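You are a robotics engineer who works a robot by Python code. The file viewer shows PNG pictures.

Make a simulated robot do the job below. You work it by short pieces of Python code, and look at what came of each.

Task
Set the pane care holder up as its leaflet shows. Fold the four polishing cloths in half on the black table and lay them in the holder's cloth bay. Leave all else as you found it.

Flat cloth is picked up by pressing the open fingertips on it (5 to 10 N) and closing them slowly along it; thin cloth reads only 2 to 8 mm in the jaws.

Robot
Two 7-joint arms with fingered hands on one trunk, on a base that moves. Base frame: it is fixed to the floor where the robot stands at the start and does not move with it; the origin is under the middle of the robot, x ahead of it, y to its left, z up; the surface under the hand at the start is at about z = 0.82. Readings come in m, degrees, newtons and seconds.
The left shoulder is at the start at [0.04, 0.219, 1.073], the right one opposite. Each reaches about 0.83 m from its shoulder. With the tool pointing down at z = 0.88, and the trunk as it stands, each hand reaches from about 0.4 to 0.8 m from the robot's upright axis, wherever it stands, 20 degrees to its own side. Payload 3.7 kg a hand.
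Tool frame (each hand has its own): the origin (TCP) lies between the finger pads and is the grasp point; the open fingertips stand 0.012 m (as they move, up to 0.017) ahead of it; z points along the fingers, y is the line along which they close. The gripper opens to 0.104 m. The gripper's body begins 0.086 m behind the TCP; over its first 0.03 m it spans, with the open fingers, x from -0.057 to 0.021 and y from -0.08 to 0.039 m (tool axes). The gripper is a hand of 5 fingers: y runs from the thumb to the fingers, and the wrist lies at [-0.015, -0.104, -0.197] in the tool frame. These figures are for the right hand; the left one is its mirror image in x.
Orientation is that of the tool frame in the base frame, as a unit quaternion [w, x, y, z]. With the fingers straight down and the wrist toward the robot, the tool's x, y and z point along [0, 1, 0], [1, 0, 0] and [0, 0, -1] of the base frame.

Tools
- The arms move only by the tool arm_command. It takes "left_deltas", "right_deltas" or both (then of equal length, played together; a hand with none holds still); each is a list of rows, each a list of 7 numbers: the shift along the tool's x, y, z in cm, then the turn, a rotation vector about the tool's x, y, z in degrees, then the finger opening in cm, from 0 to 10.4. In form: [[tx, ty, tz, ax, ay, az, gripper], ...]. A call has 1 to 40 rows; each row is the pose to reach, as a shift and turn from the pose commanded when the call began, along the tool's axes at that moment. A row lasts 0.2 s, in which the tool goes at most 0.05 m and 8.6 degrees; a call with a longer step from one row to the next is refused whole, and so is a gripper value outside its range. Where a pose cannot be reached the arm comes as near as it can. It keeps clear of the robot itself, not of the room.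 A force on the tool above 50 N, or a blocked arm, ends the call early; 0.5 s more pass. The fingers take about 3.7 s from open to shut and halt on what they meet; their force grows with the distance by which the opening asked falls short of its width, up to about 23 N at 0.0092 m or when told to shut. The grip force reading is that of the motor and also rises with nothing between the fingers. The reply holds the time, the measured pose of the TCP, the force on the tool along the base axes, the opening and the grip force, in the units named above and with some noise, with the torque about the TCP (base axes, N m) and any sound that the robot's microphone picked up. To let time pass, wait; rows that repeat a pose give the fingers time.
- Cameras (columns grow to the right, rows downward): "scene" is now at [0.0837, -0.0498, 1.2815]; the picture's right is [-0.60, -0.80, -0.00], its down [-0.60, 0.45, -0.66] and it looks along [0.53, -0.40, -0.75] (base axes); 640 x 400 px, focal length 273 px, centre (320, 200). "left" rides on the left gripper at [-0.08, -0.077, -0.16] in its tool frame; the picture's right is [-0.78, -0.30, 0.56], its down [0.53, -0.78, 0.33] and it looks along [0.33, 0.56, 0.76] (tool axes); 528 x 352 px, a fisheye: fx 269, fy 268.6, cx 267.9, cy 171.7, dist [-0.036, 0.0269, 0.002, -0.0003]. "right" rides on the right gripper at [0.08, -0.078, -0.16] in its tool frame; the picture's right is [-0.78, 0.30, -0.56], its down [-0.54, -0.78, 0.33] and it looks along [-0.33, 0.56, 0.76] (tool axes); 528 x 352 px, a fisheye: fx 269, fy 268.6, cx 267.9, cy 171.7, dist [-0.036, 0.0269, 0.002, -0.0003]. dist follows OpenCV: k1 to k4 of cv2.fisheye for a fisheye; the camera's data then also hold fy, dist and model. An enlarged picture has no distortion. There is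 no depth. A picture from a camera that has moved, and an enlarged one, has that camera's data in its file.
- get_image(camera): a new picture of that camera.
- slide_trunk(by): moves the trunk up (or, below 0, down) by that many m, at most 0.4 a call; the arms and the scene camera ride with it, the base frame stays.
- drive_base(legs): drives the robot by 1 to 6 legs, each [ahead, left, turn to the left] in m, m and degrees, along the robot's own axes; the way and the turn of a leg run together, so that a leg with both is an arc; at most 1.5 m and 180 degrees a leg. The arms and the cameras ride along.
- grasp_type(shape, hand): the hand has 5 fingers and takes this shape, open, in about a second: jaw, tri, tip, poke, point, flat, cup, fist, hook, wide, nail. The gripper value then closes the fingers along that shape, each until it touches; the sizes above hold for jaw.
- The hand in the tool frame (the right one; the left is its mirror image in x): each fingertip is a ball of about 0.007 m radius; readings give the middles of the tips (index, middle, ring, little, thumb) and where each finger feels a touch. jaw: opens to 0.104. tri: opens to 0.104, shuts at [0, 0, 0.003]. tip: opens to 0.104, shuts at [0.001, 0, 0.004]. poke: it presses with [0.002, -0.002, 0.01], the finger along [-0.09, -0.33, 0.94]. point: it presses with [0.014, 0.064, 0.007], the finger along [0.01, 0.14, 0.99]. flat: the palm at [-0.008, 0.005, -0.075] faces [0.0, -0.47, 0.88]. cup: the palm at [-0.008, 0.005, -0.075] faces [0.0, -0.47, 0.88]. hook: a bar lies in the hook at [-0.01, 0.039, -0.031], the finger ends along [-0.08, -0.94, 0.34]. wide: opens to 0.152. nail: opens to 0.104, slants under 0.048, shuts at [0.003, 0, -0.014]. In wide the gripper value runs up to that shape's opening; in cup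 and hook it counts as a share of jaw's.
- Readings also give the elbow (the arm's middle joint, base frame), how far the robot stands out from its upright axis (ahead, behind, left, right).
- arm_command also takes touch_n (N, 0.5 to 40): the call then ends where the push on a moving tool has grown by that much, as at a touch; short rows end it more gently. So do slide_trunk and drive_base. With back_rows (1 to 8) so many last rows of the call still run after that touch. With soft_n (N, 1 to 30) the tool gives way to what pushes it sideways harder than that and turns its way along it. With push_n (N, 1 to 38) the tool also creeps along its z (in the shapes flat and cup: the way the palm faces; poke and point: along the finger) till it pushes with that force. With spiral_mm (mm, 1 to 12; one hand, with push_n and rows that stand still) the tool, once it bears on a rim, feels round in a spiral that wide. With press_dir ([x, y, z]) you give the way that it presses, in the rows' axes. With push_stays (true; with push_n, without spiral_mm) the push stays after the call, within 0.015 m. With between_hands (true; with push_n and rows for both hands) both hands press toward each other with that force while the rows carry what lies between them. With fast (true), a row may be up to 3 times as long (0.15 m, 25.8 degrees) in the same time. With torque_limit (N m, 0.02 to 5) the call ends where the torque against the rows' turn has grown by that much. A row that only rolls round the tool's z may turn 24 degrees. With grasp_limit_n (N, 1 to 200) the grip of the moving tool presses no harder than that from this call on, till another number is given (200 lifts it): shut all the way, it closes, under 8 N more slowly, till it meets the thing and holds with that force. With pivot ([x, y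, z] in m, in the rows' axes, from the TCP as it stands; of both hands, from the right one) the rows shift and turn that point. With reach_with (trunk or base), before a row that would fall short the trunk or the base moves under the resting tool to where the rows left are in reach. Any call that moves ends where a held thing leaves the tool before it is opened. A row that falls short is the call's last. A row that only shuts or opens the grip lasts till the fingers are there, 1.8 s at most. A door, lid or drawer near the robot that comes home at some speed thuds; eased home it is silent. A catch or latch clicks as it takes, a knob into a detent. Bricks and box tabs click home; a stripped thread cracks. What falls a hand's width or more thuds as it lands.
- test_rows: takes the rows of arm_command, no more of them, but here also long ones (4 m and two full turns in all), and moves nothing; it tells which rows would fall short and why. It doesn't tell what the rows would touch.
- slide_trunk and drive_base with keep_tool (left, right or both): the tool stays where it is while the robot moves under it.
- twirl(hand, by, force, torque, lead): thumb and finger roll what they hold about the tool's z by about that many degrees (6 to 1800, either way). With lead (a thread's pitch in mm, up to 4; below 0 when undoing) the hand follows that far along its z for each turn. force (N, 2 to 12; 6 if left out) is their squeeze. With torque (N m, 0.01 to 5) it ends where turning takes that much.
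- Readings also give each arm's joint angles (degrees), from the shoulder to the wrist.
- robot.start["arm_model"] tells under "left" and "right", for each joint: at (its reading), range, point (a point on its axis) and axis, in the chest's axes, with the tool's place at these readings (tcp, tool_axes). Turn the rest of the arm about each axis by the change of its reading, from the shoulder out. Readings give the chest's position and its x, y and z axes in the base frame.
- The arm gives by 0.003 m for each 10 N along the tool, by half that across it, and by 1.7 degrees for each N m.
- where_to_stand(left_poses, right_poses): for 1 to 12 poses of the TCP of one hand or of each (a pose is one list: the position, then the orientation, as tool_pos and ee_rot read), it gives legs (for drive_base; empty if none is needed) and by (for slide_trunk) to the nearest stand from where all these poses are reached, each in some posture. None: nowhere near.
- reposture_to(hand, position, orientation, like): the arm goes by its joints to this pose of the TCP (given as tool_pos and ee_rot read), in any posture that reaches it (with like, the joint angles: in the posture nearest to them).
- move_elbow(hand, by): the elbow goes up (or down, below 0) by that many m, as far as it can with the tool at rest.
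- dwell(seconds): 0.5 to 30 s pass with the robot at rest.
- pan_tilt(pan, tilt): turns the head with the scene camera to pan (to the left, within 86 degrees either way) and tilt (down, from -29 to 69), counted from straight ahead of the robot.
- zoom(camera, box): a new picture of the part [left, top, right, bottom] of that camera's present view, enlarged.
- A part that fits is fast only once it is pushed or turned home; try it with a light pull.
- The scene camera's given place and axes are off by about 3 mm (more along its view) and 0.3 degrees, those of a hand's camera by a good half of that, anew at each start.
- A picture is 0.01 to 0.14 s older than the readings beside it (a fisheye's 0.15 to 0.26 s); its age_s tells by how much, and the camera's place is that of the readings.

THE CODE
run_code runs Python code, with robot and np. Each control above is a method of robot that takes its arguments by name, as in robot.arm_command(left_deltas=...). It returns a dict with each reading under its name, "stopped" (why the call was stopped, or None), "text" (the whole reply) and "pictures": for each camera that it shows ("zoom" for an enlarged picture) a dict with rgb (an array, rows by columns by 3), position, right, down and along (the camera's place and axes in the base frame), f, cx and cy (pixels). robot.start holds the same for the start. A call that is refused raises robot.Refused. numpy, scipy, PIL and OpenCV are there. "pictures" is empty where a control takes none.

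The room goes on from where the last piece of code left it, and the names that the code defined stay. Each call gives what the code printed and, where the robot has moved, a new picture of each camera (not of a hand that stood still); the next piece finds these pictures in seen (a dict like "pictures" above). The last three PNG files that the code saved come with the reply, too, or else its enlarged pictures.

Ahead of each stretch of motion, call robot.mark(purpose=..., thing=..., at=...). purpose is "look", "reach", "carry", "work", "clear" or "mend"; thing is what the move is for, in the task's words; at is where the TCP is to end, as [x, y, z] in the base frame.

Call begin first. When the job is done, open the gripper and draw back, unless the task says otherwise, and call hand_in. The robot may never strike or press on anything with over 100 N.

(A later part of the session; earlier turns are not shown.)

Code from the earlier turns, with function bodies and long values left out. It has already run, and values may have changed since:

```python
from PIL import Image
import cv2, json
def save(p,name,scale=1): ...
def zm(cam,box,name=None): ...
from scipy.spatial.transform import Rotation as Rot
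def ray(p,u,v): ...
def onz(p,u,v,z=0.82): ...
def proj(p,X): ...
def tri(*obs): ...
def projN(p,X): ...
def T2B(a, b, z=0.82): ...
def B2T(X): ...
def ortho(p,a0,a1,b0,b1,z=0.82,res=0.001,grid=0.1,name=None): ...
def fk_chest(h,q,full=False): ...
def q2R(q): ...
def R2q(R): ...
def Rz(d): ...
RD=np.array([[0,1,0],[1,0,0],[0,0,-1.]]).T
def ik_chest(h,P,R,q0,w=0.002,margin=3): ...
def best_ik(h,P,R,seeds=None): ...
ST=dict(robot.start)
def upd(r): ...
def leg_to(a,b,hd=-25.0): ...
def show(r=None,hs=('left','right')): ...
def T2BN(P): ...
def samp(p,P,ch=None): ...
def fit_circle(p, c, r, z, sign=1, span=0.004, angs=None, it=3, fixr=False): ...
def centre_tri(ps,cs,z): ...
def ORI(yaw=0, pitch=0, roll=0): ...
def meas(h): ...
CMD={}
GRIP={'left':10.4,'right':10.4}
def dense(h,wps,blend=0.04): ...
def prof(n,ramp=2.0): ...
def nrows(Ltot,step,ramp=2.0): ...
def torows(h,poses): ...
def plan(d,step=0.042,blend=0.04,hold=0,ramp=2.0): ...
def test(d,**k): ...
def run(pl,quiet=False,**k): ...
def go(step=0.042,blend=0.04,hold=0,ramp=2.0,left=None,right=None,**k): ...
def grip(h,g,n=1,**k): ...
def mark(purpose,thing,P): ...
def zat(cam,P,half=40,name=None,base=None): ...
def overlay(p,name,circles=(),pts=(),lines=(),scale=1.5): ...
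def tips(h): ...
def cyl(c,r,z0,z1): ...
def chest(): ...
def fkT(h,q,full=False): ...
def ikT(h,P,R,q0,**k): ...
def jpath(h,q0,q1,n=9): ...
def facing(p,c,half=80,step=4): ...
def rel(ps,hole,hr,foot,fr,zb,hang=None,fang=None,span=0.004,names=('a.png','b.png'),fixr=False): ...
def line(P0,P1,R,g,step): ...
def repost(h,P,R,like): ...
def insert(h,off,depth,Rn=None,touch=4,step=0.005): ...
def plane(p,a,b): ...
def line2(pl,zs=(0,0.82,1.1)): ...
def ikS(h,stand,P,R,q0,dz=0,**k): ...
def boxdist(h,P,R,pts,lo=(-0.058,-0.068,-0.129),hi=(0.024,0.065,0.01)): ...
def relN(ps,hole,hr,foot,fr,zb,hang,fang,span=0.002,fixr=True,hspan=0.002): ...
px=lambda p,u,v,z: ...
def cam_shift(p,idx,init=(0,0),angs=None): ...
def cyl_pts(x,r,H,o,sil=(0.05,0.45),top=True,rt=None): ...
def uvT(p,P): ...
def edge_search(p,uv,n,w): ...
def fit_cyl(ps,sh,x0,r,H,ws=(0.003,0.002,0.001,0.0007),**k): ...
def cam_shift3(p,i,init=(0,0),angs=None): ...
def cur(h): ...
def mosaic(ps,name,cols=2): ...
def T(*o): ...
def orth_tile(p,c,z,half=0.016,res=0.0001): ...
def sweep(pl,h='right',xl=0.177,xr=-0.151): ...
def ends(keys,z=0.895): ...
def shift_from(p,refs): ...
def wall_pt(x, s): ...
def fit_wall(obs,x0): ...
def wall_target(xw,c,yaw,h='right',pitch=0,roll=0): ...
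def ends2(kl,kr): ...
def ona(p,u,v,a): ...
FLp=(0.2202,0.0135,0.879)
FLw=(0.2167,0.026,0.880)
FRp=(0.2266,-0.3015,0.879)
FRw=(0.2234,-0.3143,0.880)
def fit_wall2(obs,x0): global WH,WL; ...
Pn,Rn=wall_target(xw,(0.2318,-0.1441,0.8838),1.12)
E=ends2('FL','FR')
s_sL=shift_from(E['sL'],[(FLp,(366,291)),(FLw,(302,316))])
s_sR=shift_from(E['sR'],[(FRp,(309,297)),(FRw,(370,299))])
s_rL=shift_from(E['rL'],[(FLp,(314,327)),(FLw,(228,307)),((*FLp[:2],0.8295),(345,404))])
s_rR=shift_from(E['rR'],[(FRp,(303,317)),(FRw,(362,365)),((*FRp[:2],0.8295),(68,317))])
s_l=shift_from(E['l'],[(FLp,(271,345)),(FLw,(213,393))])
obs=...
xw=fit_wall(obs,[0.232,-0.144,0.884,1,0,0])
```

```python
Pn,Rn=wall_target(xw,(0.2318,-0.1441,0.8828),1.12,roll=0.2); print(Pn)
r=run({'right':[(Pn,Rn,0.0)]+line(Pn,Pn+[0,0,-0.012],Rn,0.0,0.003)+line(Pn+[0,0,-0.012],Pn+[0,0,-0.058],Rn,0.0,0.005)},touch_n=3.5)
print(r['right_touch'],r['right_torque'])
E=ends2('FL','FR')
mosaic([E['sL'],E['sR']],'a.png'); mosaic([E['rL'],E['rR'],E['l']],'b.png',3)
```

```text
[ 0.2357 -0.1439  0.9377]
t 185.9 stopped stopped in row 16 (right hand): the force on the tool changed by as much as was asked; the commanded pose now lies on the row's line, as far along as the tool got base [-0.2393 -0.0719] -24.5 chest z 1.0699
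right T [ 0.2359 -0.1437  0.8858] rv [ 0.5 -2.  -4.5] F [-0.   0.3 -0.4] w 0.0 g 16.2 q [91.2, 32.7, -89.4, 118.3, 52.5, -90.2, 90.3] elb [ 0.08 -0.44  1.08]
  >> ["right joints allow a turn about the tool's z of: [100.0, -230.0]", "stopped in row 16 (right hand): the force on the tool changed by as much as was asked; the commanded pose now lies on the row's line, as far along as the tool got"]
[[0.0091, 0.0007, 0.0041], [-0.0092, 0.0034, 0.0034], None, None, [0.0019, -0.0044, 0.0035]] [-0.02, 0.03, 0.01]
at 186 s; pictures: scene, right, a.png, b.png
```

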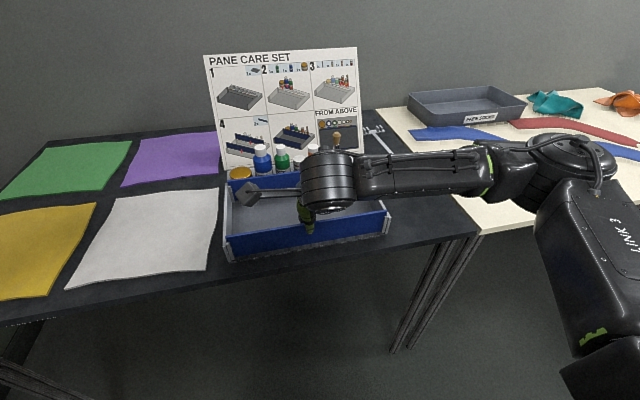

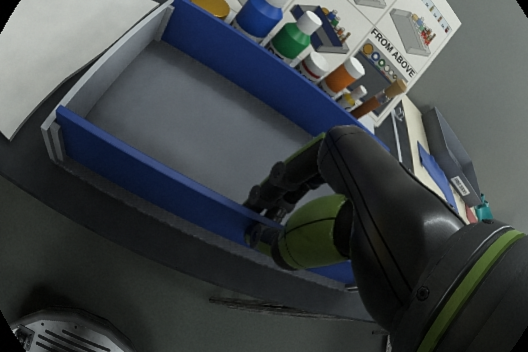

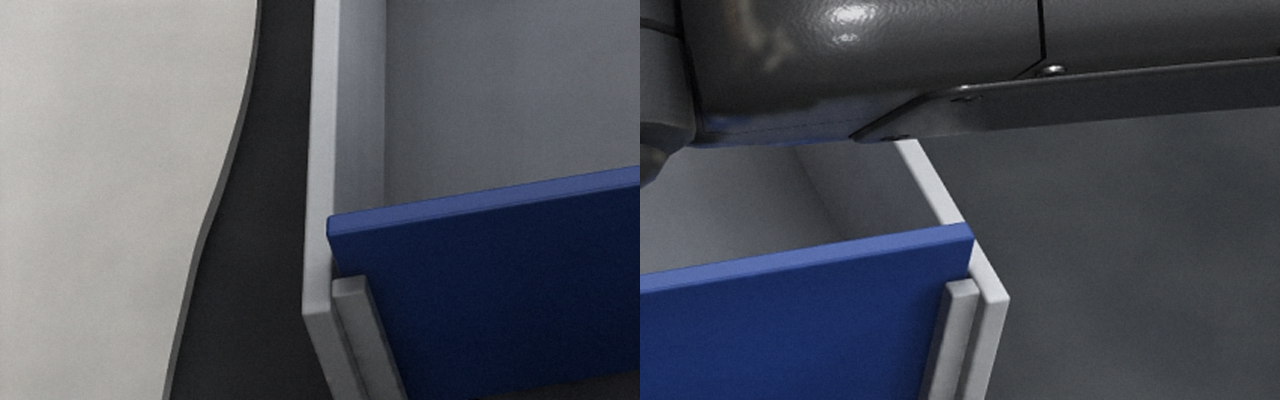

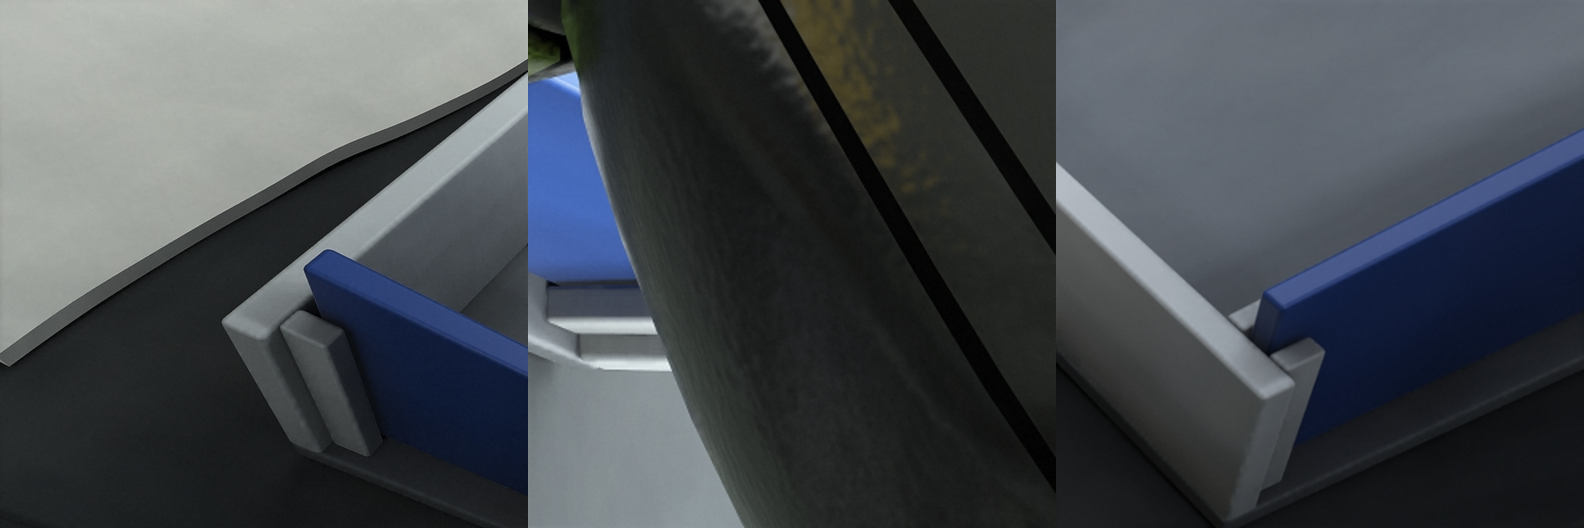

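```python
mark('clear','blue wall (front)',(0.24,-0.14,0.97))
r=grip('right',2.2,quiet=True)
P,R=cur('right')
r=go(right=[(P+[0,0,0.045],None,2.6),((0.25,-0.14,0.98),ORI(10),4.5)],step=0.03,blend=0.015)
K1=zm('scene',[0,125,240,305]); K2=zm('left',[170,0,470,260])
ortho(K1,0.15,0.88,0.0,0.68,z=0.826,res=0.001,name='a.png',grid=0.05);ortho(K2,0.15,0.88,0.0,0.68,z=0.826,res=0.001,name='b.png',grid=0.05)
zm('left',[130,220,400,352],'c.png');
```

```text
>> ["right joints allow a turn about the tool's z of: [100.0, -230.0]"]
t 189.2 stopped None base [-0.2393 -0.0718] -24.5 chest z 1.0709
right T [ 0.2499 -0.1402  0.9801] rv [-0.1 -0.1 10.2] F [0.1 0.4 0. ] w 0.0427 g 0.1 q [99.4, 34.4, -80.6, 111.0, 68.4, -86.1, 66.4] elb [ 0.07 -0.45  1.12]
  >> ["right joints allow a turn about the tool's z of: [150.0, -170.0]"]
at 189 s; pictures: scene, right, a.png, b.png, c.png
```

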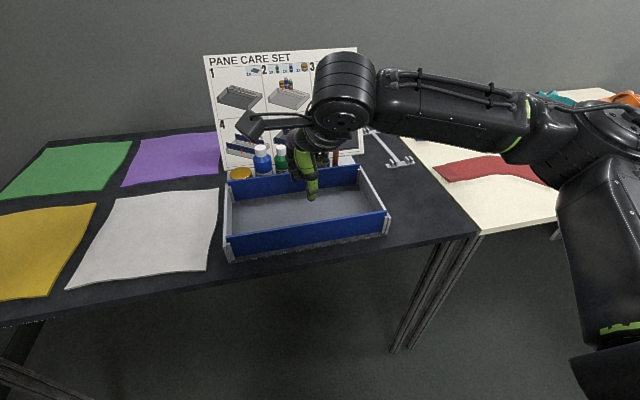

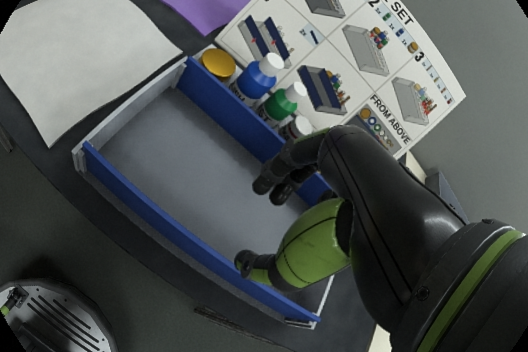

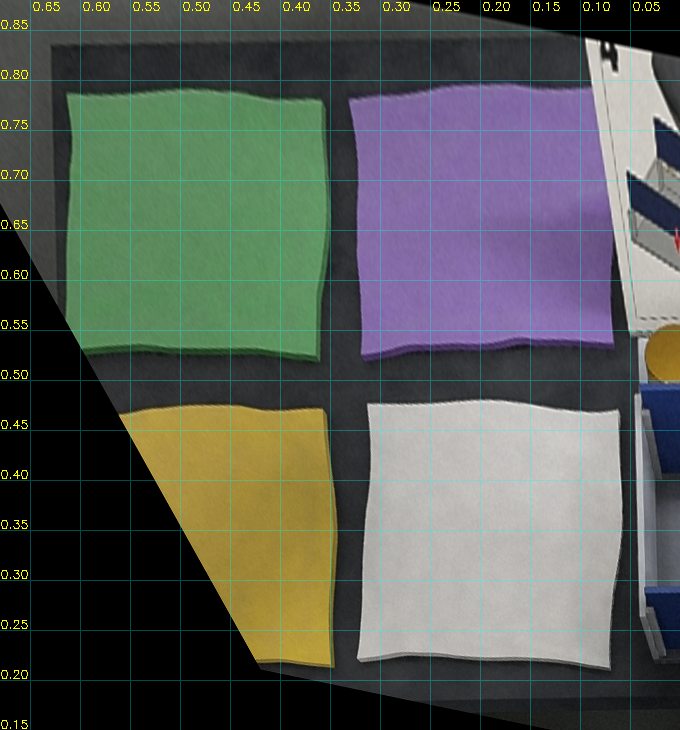

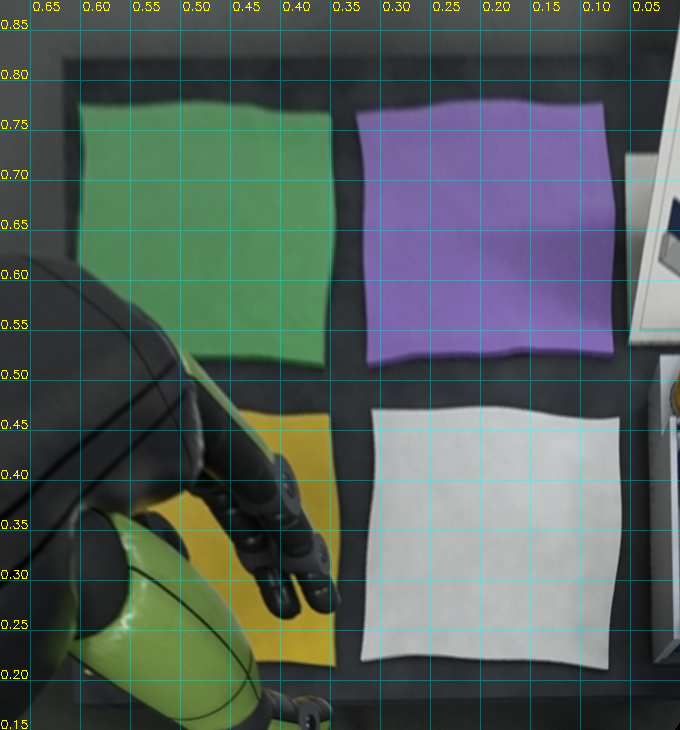

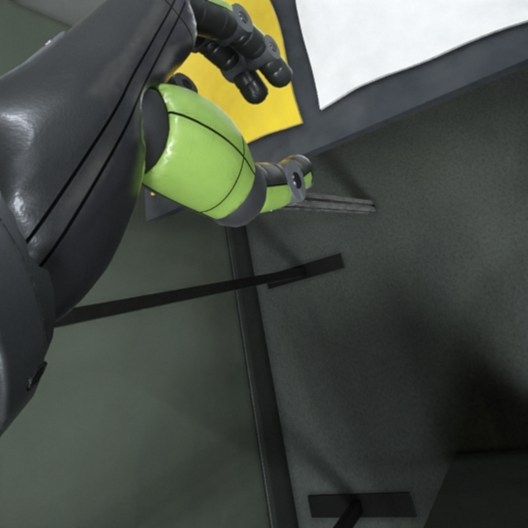

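```python
K3=zm('left',[130,220,400,352])
for uv in [(343,262),(270,281),(412,505),(308,505),(247,228),(297,525),(375,207),(303,271),(355,507)]: print(uv,B2T(onz(K3,*uv,0.0)).round(2))
im=np.asarray(seen['scene']['rgb']).astype(float); im=np.clip(255*(im/120)**0.7,0,255).astype('uint8'); Image.fromarray(im).resize((1280,800),Image.BICUBIC).save('a.png')
p=robot.get_image(camera='left')['pictures']['left']; im=np.asarray(p['rgb']).astype(float); im=np.clip(255*(im/120)**0.7,0,255).astype('uint8'); Image.fromarray(im).resize((1056,704),Image.BICUBIC).save('b.png')
```

```text
(343, 262) [0.09 0.72 0.  ]
(270, 281) [0.09 0.99 0.  ]
(412, 505) [-0.41  0.71  0.  ]
(308, 505) [-0.41  1.    0.  ]
(247, 228) [0.27 1.05 0.  ]
(297, 525) [-0.45  1.04  0.  ]
(375, 207) [0.21 0.57 0.  ]
(303, 271) [0.1  0.86 0.  ]
(355, 507) [-0.41  0.86  0.  ]
at 189 s; pictures: a.png, b.png
```

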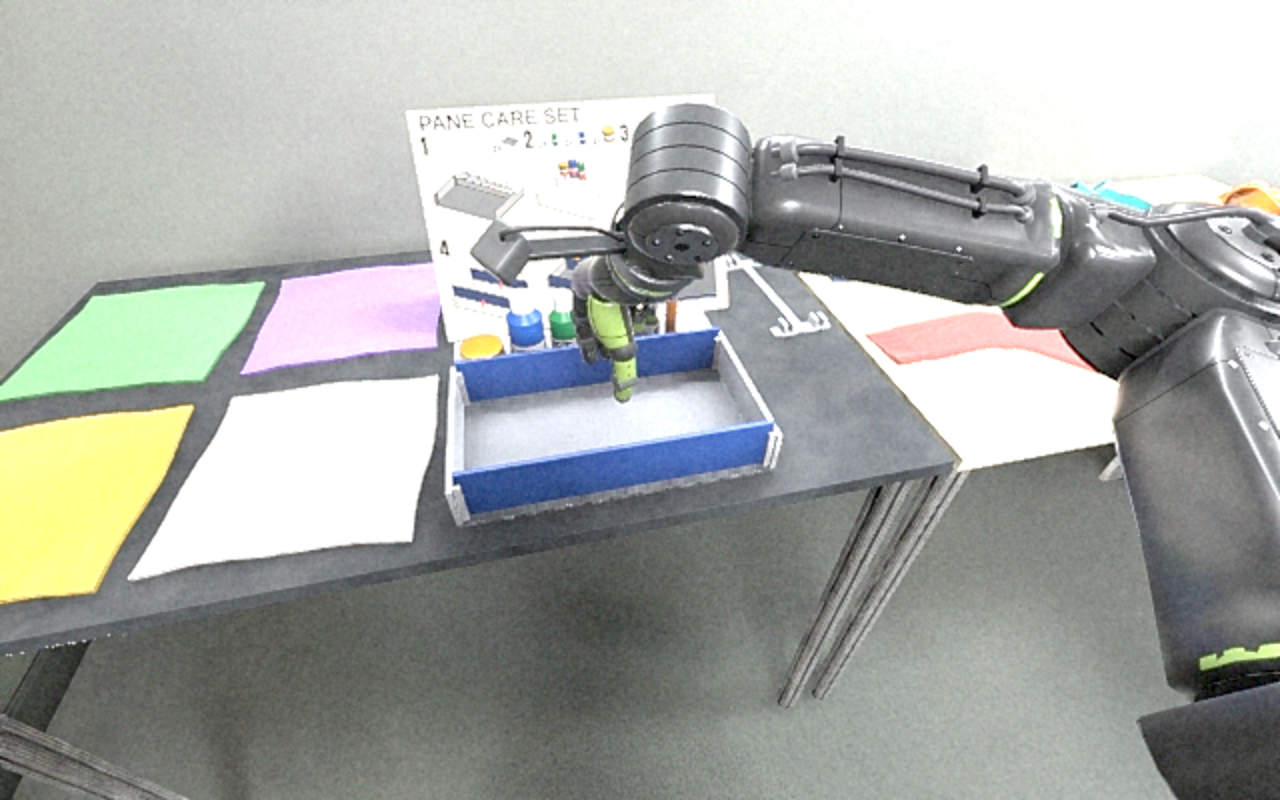

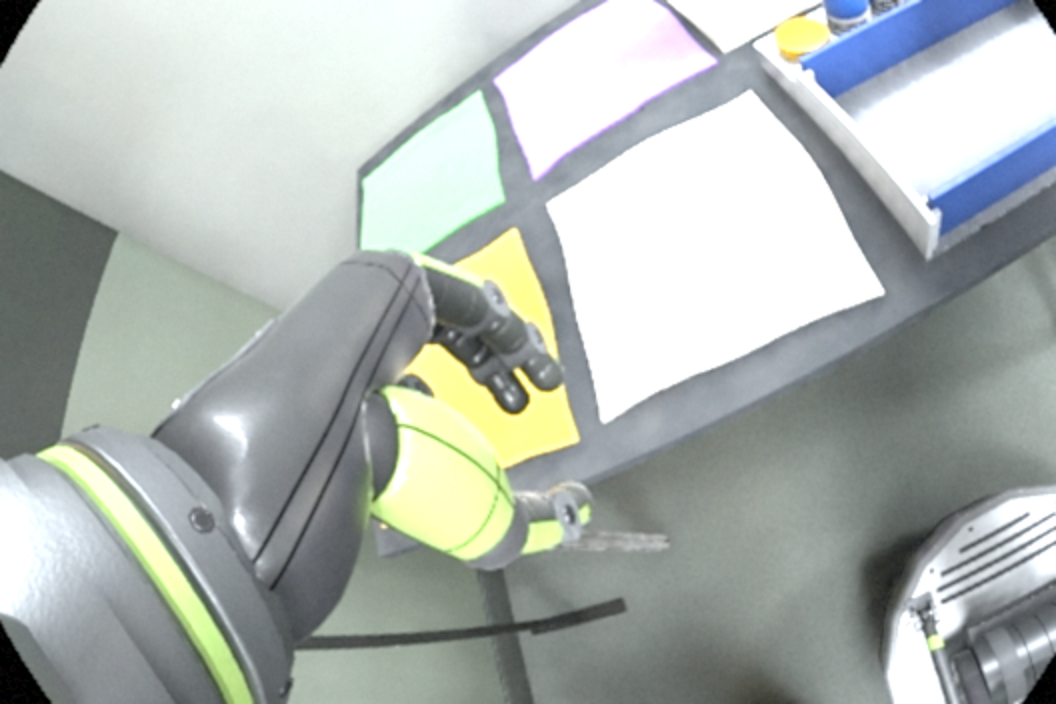

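```python
def pair(a,b,z,sep=0.095,yaw=18,pitch=0,lean=0,rot=0,g=None):
    # both hands' poses: centre (a,b), hands at +-sep along the fold line (turned by rot), toed in by yaw
    out={}
    for h,s in (('left',1),('right',-1)):
        P=np.array([a,b,z])+Rz(rot)@np.array([0,s*sep,0])
        R=Rz(rot)@Rot.from_euler('y',-pitch,degrees=True).as_matrix()@Rz(-s*yaw)@Rot.from_euler('x',-s*lean,degrees=True).as_matrix()@RD
        out[h]=(P,R,g)
    return out
def both(*ps): return {h:[p[h] for p in ps] for h in ('left','right')}
for yaw,sep,lean in [(0,0.105,0),(10,0.1,0),(15,0.095,0),(20,0.09,0),(15,0.09,5),(25,0.08,0)]:
    pl=plan(both(pair(0.28,-0.07,1.0,sep,yaw,0,lean)))
    r=robot.test_rows(**{h+'_deltas':torows(h,p) for h,p in pl.items()}); print(yaw,sep,lean,r['text'].split('\n')[0][:300])
qL=np.array(ST['left_joint angles']); qR=np.array(ST['right_joint angles'])
for stand in [(-0.22,0.04,0),(-0.2,0.1,-8)]:
    print(stand)
    for n,pp in dict(pinch=pair(0.345,0.1875,0.835),lay=pair(0.26,0.1875,0.845,pitch=20),bay0=pair(0.385,-0.142,0.94,pitch=20),bay1=pair(0.28,-0.142,0.85)).items():
        for h,q0 in (('left',qL),('right',qR)):
            q,e,el,wr=ikS(h,stand,pp[h][0],pp[h][1],q0); print('  ',n,h,q.round(0),round(e,4),'elbow',el.round(2))
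```

```text
0 0.105 0 every row is in reach
10 0.1 0 every row is in reach
15 0.095 0 every row is in reach
20 0.09 0 every row is in reach
15 0.09 5 every row is in reach
25 0.08 0 every row is in reach
(-0.22, 0.04, 0)
   pinch left [  89.   54.  -96.   96. -110.   50. -149.] 0.0 elbow [0.02 0.51 1.07]
   pinch right [ 85.  12. -91.  82.  54. -66.  60.] 0.0 elbow [ 0.13 -0.22  1.05]
   lay left [  83.   73.  -99.  129. -154.   46. -117.] 0.0 elbow [-0.07  0.56  1.06]
   lay right [ 83.  16. -98. 113.  23. -83.  85.] 0.0 elbow [ 0.13 -0.24  1.03]
   bay0 left [  97.    6.  -95.   82. -137.   65. -110.] 0.0 elbow [0.13 0.28 1.11]
   bay0 right [ 89.  62. -85. 100.  60. -45.  30.] 0.0 elbow [-0.01 -0.45  1.07]
   bay1 left [  91.    8.  -96.   93. -125.   72. -106.] 0.0 elbow [0.14 0.29 1.07]
   bay1 right [ 84.  68. -88. 110.  69. -54.  30.] 0.0 elbow [-0.05 -0.46  1.06]
(-0.2, 0.1, -8)
   pinch left [  90.   62.  -98.  110. -120.   55. -132.] 0.0 elbow [0.07 0.56 1.07]
   pinch right [ 85.  12. -90.  86.  55. -64.  55.] 0.0 elbow [ 0.11 -0.21  1.04]
   lay left [  60.   76.  -77.  140. -161.   62. -111.] 0.0001 elbow [-0.    0.6   1.03]
   lay right [ 81.  19. -97. 119.  22. -79.  81.] 0.0 elbow [ 0.1  -0.25  1.03]
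   bay0 left [  98.    7.  -97.   85. -138.   73. -103.] 0.0 elbow [0.18 0.29 1.11]
   bay0 right [ 86.  57. -82.  93.  70. -42.  15.] 0.0 elbow [-0.04 -0.4   1.07]
   bay1 left [  91.    8.  -96.   94. -126.   77.  -98.] 0.0 elbow [0.19 0.29 1.08]
   bay1 right [ 82.  64. -85. 103.  77. -53.  16.] 0.0 elbow [-0.08 -0.42  1.05]
at 189 s; pictures: scene
```

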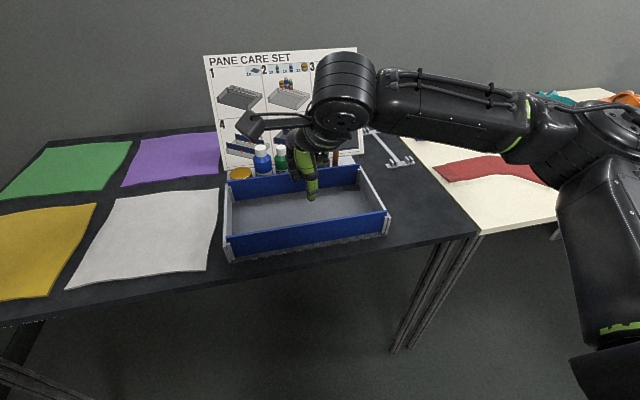

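```python
P,R=meas('right'); cc=np.array([0.08,-0.078,-0.16]); cr=np.array([-0.78,0.30,-0.56]); cd=np.array([-0.54,-0.78,0.33]); ca=np.array([-0.33,0.56,0.76])
box=[cc+0.021*i*cr+0.021*j*cd-k*ca for k in (0.0,0.024) for i,j in ((1,1),(1,-1),(-1,-1),(-1,1),(1,1))]
B=[P+R@b for b in box]
p=zat('scene',P+R@cc,45); overlay(p,'a.png',lines=[B[:5],B[5:]],pts=[P+R@cc])
for yaw,lean in ((0,0),(15,0),(18,0),(20,0),(15,5),(12,6)):
    Rr=pair(0,0,0,0,yaw,0,lean)['right'][1]; print(yaw,lean,max((Rr@b)[1] for b in box).round(3))
```

```text
0 0 0.116
15 0 0.091
18 0 0.085
20 0 0.081
15 5 0.076
12 6 0.078
at 189 s; pictures: a.png
```

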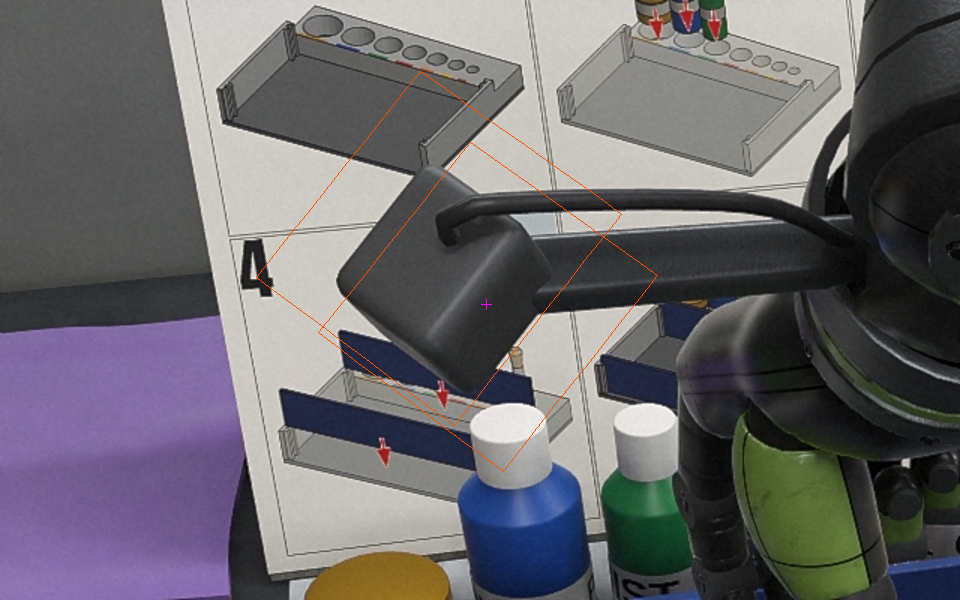

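```python
mark('reach','white polishing cloth',(0.345,0.1875,0.835))
r=upd(robot.drive_base(legs=[leg_to(-0.215,0.06,-25)])); CMD.clear(); show(r)
PW=dict(sep=0.09,yaw=15,rot=-2.0)
d=both(pair(0.335,0.1875,0.96,g=5.0,**PW),pair(0.3455,0.1875,0.86,g=5.0,**PW))
t=test(d)
if 'every row' in t['text']:
    r=go(**d)
    for h in ('left','right'): print(h,tips(h)[[0,1,4]])
```

```text
t 191.0 stopped None base [-0.2109  0.0602] -24.9 chest z 1.0711
left T [0.1572 0.3853 1.0477] rv [-0.4 -0.   5.9] F [-0.4 -0.1  0.1] w 0.0355 g 0.0 q [121.7, 80.9, -82.9, 128.3, -91.9, 94.6, -127.6] elb [-0.11  0.59  1.11]
right T [ 0.2739 -0.0104  0.9799] rv [-0.1 -0.1  9.7] F [ 0.2  0.3 -0.1] w 0.0427 g 0.1 q [99.3, 34.4, -80.6, 111.1, 68.3, -86.1, 66.5] elb [ 0.09 -0.32  1.12]
10 every row is in reach
left fingertips at the last pose, as now bent (base frame): [[0.444, 0.079, 0.857], [0.455, 0.093, 0.857], [0.443, 0.126, 0.917], [0.449, 0.136, 0.923], [0.412, 0.12, 0.858]]
right fingertips at the last pose, as now bent (base frame): [[0.381, -0.054, 0.856], [0.378, -0.071, 0.856], [0.339, -0.08, 0.916], [0.335, -0.091, 0.922], [0.322, -0.051, 0.857]]
t 194.2 stopped None base [-0.2109  0.0601] -24.9 chest z 1.068
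left T [0.3481 0.2757 0.8612] rv [  0.1  -0.1 -16.8] F [-0.5 -0.2  0.3] w 0.0494 g 0.1 q [93.5, 52.6, -96.3, 99.9, -110.8, 55.2, -141.8] elb [0.04 0.52 1.08]
right T [0.3427 0.0968 0.8598] rv [ 0.   0.  12.7] F [0.1 0.3 0. ] w 0.049 g 0.0 q [88.5, 14.1, -89.9, 87.7, 55.1, -72.5, 66.1] elb [ 0.14 -0.22  1.06]
  >> ["left joints allow a turn about the tool's z of: [10.0, -160.0]", "right joints allow a turn about the tool's z of: [90.0, -110.0]"]
left [[0.376  0.2579 0.8566]
 [0.381  0.2737 0.8571]
 [0.3168 0.285  0.8585]]
right [[0.3704 0.1133 0.8555]
 [0.3762 0.0951 0.8561]
 [0.3106 0.0895 0.8573]]
at 194 s; pictures: scene, right, left
```

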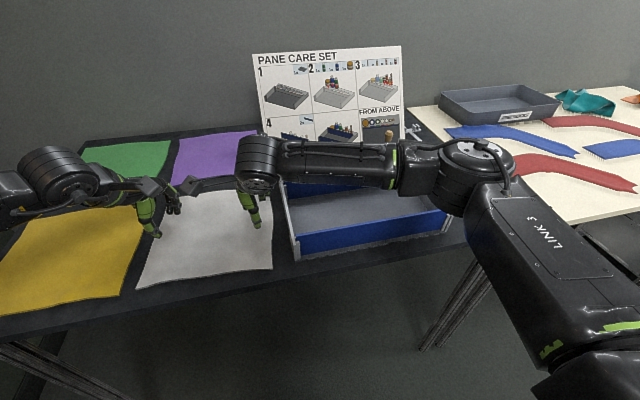

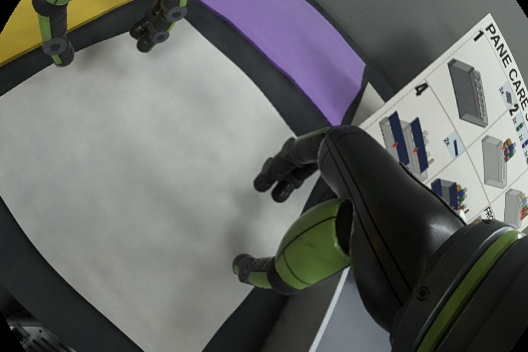

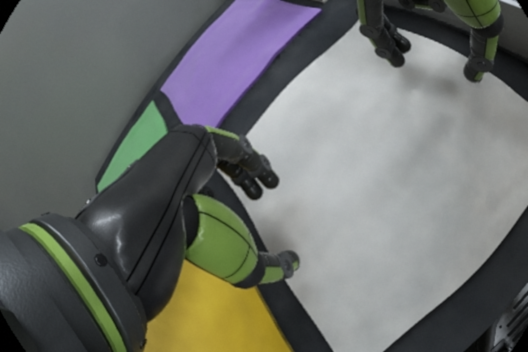

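```python
def ortho_pts(p,a0,a1,b0,b1,z,pts,res=0.0006,grid=0.05):
    im=ortho(p,a0,a1,b0,b1,z=z,res=res,grid=grid)
    for X in pts: cv2.drawMarker(im,(int((b1-X[1])/res),int((a1-X[0])/res)),(255,0,0),cv2.MARKER_CROSS,10,1)
    return {'rgb':im}
tp=list(tips('left')[[0,1,4]])+list(tips('right')[[0,1,4]])
pics={c:robot.get_image(camera=c)['pictures'][c] for c in ('left','right','scene')}
mosaic([ortho_pts(pics[c],0.18,0.52,0.03,0.35,zz,tp) for c,zz in (('left',0.826),('right',0.829),('scene',0.827))],'a.png',3)
```

```text
at 194 s; pictures: a.png
```

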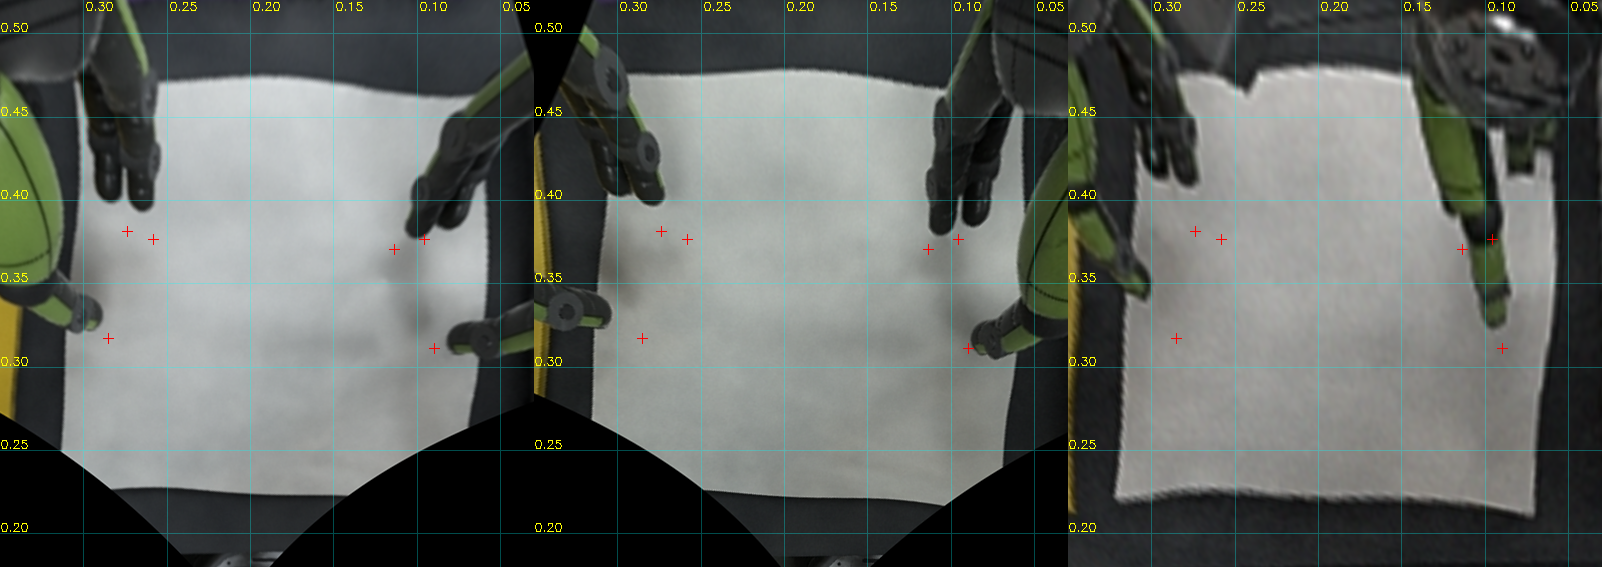

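```python
mark('work','white polishing cloth',(0.345,0.1875,0.836))
PL,RL_=cur('left'); PR,RR_=cur('right')
r=go(left=[((PL[0]+0.0005,PL[1],0.841),)],right=[((PR[0],PR[1],0.842),)],step=0.012,touch_n=4)
def still(n,gs=None):
    out={}
    for h in ('left','right'):
        P,R=cur(h); out[h]=[(P,R,(GRIP[h] if gs is None else gs[i])) for i in range(n)]
    return out
r=run(still(5),push_n=7); print(r['left_touch'] if 'left_touch' in r else None, r['right_touch'] if 'right_touch' in r else None)
```

```text
t 195.7 stopped None base [-0.2109  0.0601] -24.9 chest z 1.068
left T [0.348  0.275  0.8413] rv [  0.2  -0.1 -16.8] F [-0.4 -0.2  0.4] w 0.0494 g 0.0 q [91.3, 52.4, -96.9, 99.7, -113.2, 53.3, -140.6] elb [0.04 0.52 1.07]
right T [0.3424 0.0961 0.842 ] rv [-0.1  0.1 13.1] F [0.2 0.3 0.2] w 0.049 g 0.0 q [86.7, 14.3, -90.7, 87.6, 53.3, -71.1, 66.3] elb [ 0.14 -0.22  1.05]
  >> ["left joints allow a turn about the tool's z of: [10.0, -160.0]", "right joints allow a turn about the tool's z of: [90.0, -110.0]"]
t 197.2 stopped None base [-0.211   0.0601] -24.9 chest z 1.0684
left T [0.3485 0.2748 0.8337] rv [  0.   -0.4 -16.8] F [-1.4 -0.1  6.9] w 0.0487 g 0.0 q [90.1, 52.2, -97.1, 99.1, -114.1, 52.0, -140.4] elb [0.04 0.52 1.07]
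right T [0.3424 0.0959 0.839 ] rv [ 0.1 -0.3 13. ] F [ 0.3 -0.4  6.7] w 0.0492 g 0.1 q [86.1, 14.2, -90.8, 87.3, 52.5, -70.7, 66.5] elb [ 0.14 -0.22  1.05]
  >> ["left joints allow a turn about the tool's z of: [10.0, -160.0]", "right joints allow a turn about the tool's z of: [90.0, -110.0]"]
None None
at 197 s; pictures: scene, right, left
```

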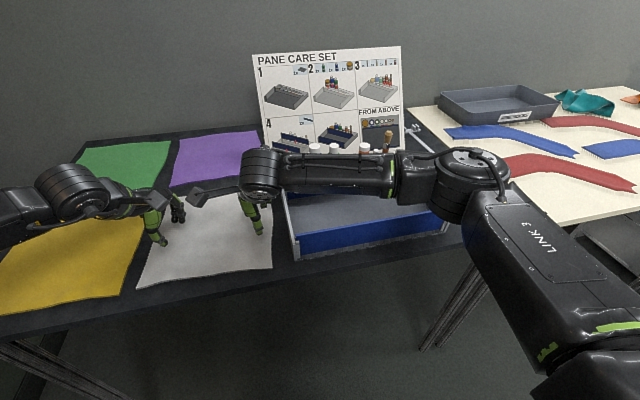

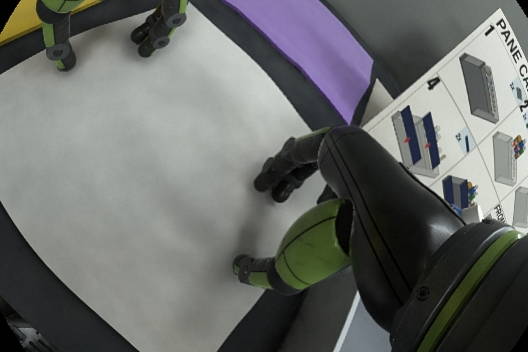

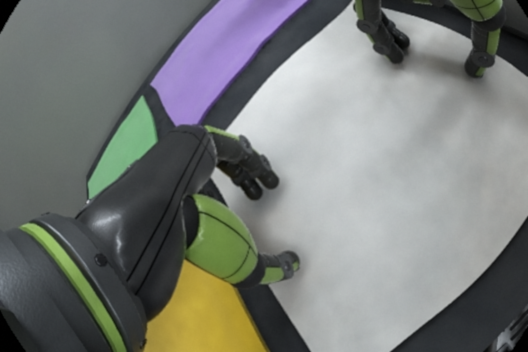

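```python
gs=[4.4,3.8,3.2,2.6,2.0,1.4,0.0,0.0]
r=run(still(len(gs),gs),push_n=7,grasp_limit_n=20)
for h in ('left','right'): print(r.get(h+'_touch'),r[h+'_fingertips'])
def views(c,z=0.85,name='a.png'):
    ps=[zat('left',(c[0],c[1]+0.03,z),110),zat('right',(c[0],c[1]-0.03,z),110)]; mosaic(ps,name); zat('scene',(c[0],c[1],z),75,'b.png')
views((0.345,0.1875))
```

```text
t 200.5 stopped None base [-0.2109  0.0601] -24.9 chest z 1.0684
left T [0.3506 0.2738 0.8319] rv [ -0.2  -0.7 -16.7] F [ 1.9 -0.9  7.2] w 0.0106 g 19.7 q [89.9, 52.1, -97.0, 99.2, -114.7, 51.7, -139.9] elb [0.04 0.52 1.07]
right T [0.3452 0.0963 0.8382] rv [ 0.1 -0.6 13. ] F [5.  1.6 6.6] w 0.0137 g 20.1 q [86.0, 14.2, -90.8, 87.3, 52.0, -70.5, 66.7] elb [ 0.14 -0.22  1.05]
  >> ["left joints allow a turn about the tool's z of: [10.0, -160.0]", "right joints allow a turn about the tool's z of: [90.0, -110.0]"]
None [[-0.0081, 0.0133, 0.0033], [0.0094, 0.0094, 0.002], [0.0243, -0.0061, -0.0648], [0.0356, -0.0055, -0.0705], [-0.0019, -0.0053, 0.0004]]
None [[0.0084, 0.0137, 0.004], [-0.0096, 0.0127, 0.0035], [-0.0245, -0.0061, -0.0646], [-0.0357, -0.0073, -0.0695], [0.0014, -0.0051, 0.0006]]
at 200 s; pictures: scene, right, left, a.png, b.png
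```

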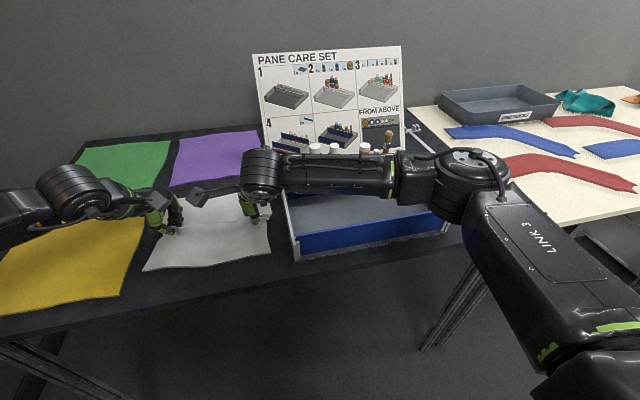

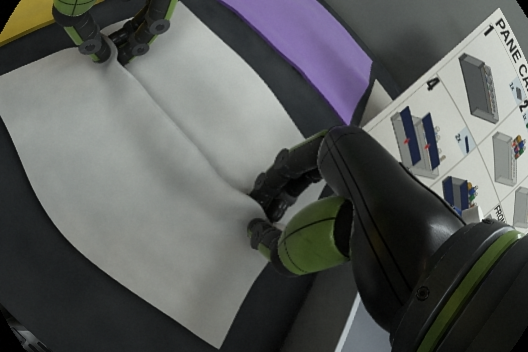

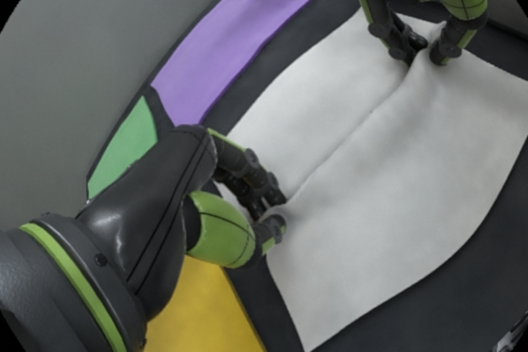

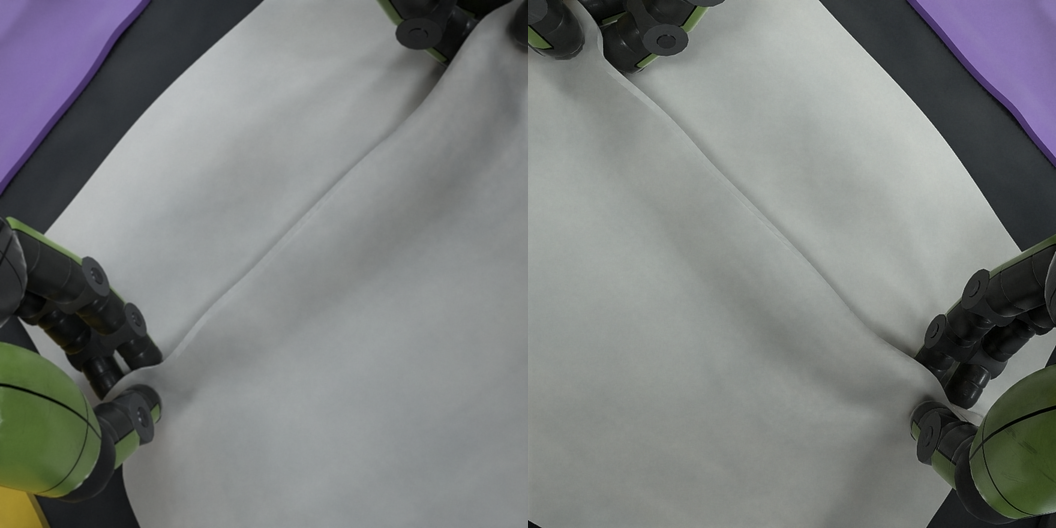

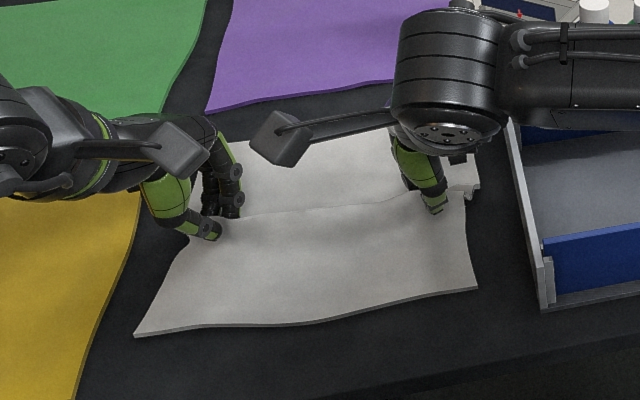

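```python
def orthos(a0,a1,b0,b1,name='a.png',dz=0,res=0.0006):
    tp=list(tips('left')[[0,1,4]])+list(tips('right')[[0,1,4]])
    pics={c:robot.get_image(camera=c)['pictures'][c] for c in ('left','right')}
    pics['scene']=zat('scene',((a0+a1)/2,(b0+b1)/2,0.83),80)
    mosaic([ortho_pts(pics[c],a0,a1,b0,b1,zz+dz,tp,res=res) for c,zz in (('left',0.824),('right',0.829),('scene',0.827))],name,3)
orthos(0.18,0.52,0.03,0.35)
```

```text
at 200 s; pictures: a.png
```

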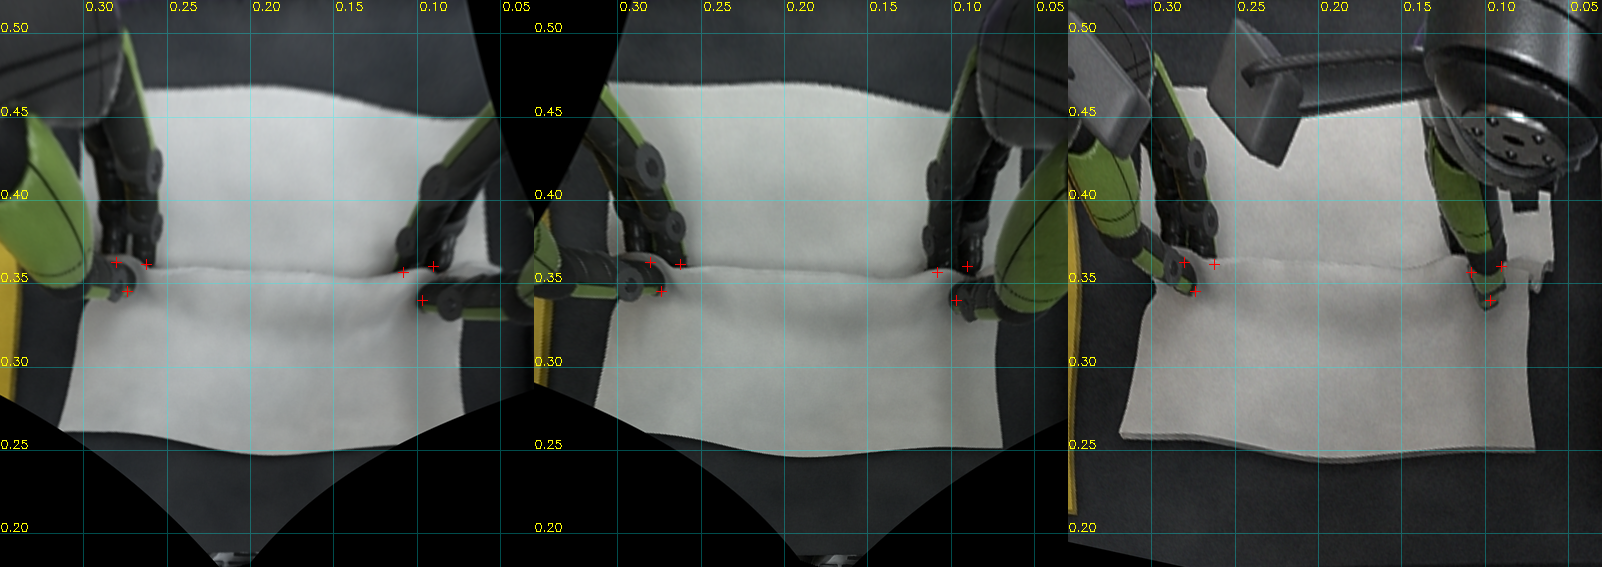

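```python
def shifted(da,db,dz,pitch=0,g=None,base=None):
    out={}
    for h in ('left','right'):
        P,R=base[h] if base else cur(h)
        out[h]=(P+np.array([da,db,dz]),Rot.from_euler('y',-pitch,degrees=True).as_matrix()@R,g)
    return out
B0={h:cur(h) for h in ('left','right')}
r=go(**both(shifted(0,0,0.06),shifted(0.06,0,0.128)),step=0.02,blend=0.03,hold=1)
views((0.41,0.1875),z=0.89)
```

```text
t 203.1 stopped None base [-0.2109  0.0601] -24.9 chest z 1.0705
left T [0.4103 0.274  0.9546] rv [  0.2  -0.1 -16.8] F [-0.6 -0.4  0. ] w 0.0038 g 19.5 q [100.4, 42.8, -91.0, 80.6, -98.1, 62.9, -155.9] elb [0.07 0.48 1.12]
right T [0.4036 0.0971 0.9604] rv [ 0.   0.  13.1] F [-0.2  0.2 -0.1] w 0.0084 g 20.1 q [96.4, 7.8, -82.9, 67.4, 65.6, -74.2, 48.4] elb [ 0.14 -0.18  1.11]
  >> ["left joints allow a turn about the tool's z of: [10.0, -120.0]", "right joints allow a turn about the tool's z of: [60.0, -70.0]"]
at 204 s; pictures: scene, right, left, a.png, b.png
```

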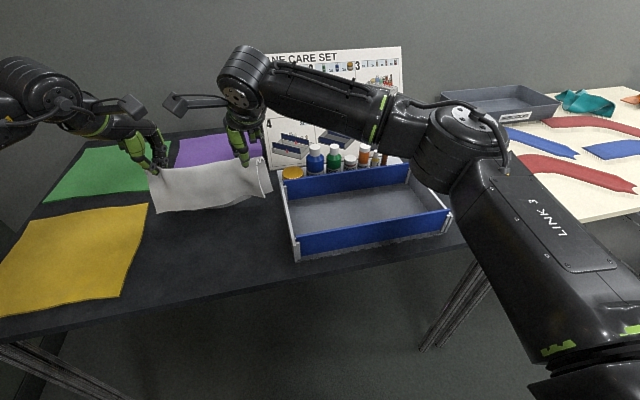

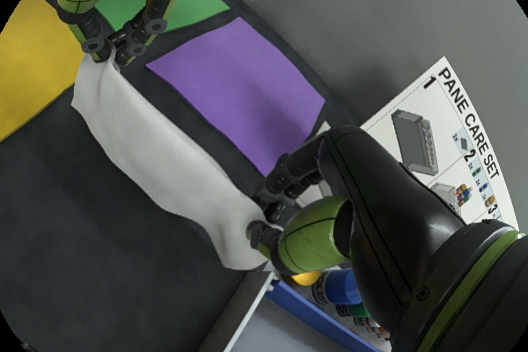

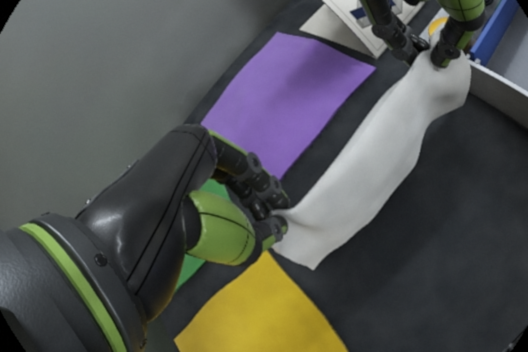

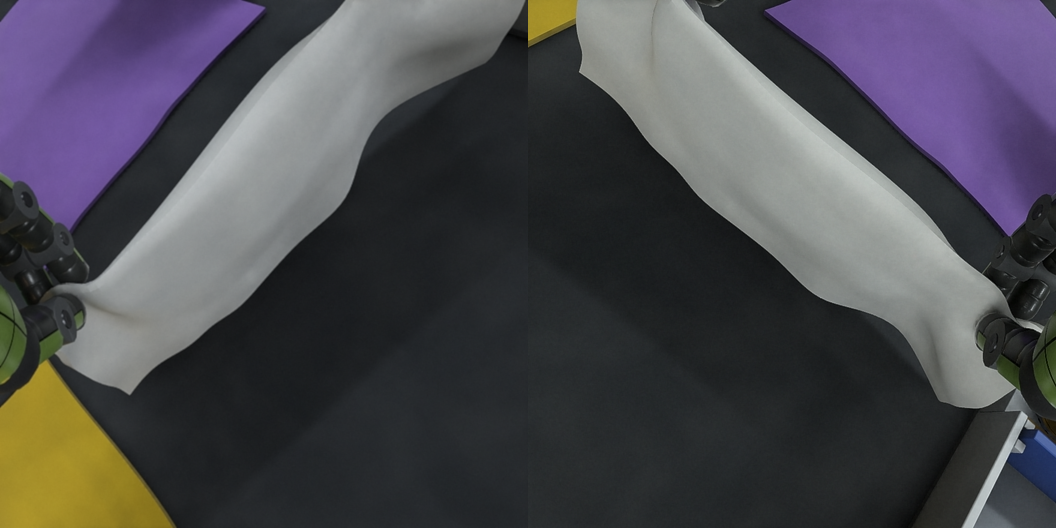

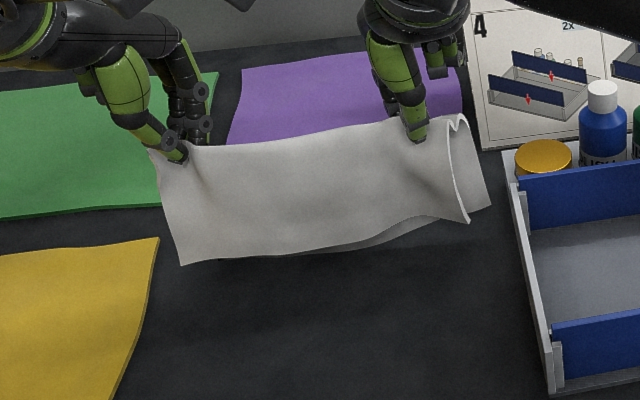

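```python
Vl=zat('left',(0.41,0.2175,0.89),110); Vr=zat('right',(0.41,0.1575,0.89),110); Vs=zat('scene',(0.41,0.1875,0.89),75)
print('near-left',T((Vs,182,265),(Vl,131,394),(Vr,52,71)))
print('near-right bulge',T((Vs,469,223),(Vr,412,402)),T((Vl,487,62),(Vr,412,402)))
print('near mid',T((Vl,348,195),(Vr,282,293)))
Vl2=zm('left',[370,0,500,130],'a.png'); Vr2=zm('right',[40,0,170,130],'b.png')
```

```text
near-left (array([0.4002, 0.3104, 0.849 ]), [0.0021, 0.0033, 0.0024])
near-right bulge (array([0.3895, 0.0672, 0.8617]), [0.0027, 0.0027]) (array([0.3983, 0.0553, 0.8344]), [0.0013, 0.0013])
near mid (array([0.3846, 0.158 , 0.8784]), [0.0002, 0.0002])
at 205 s; pictures: a.png, b.png
```

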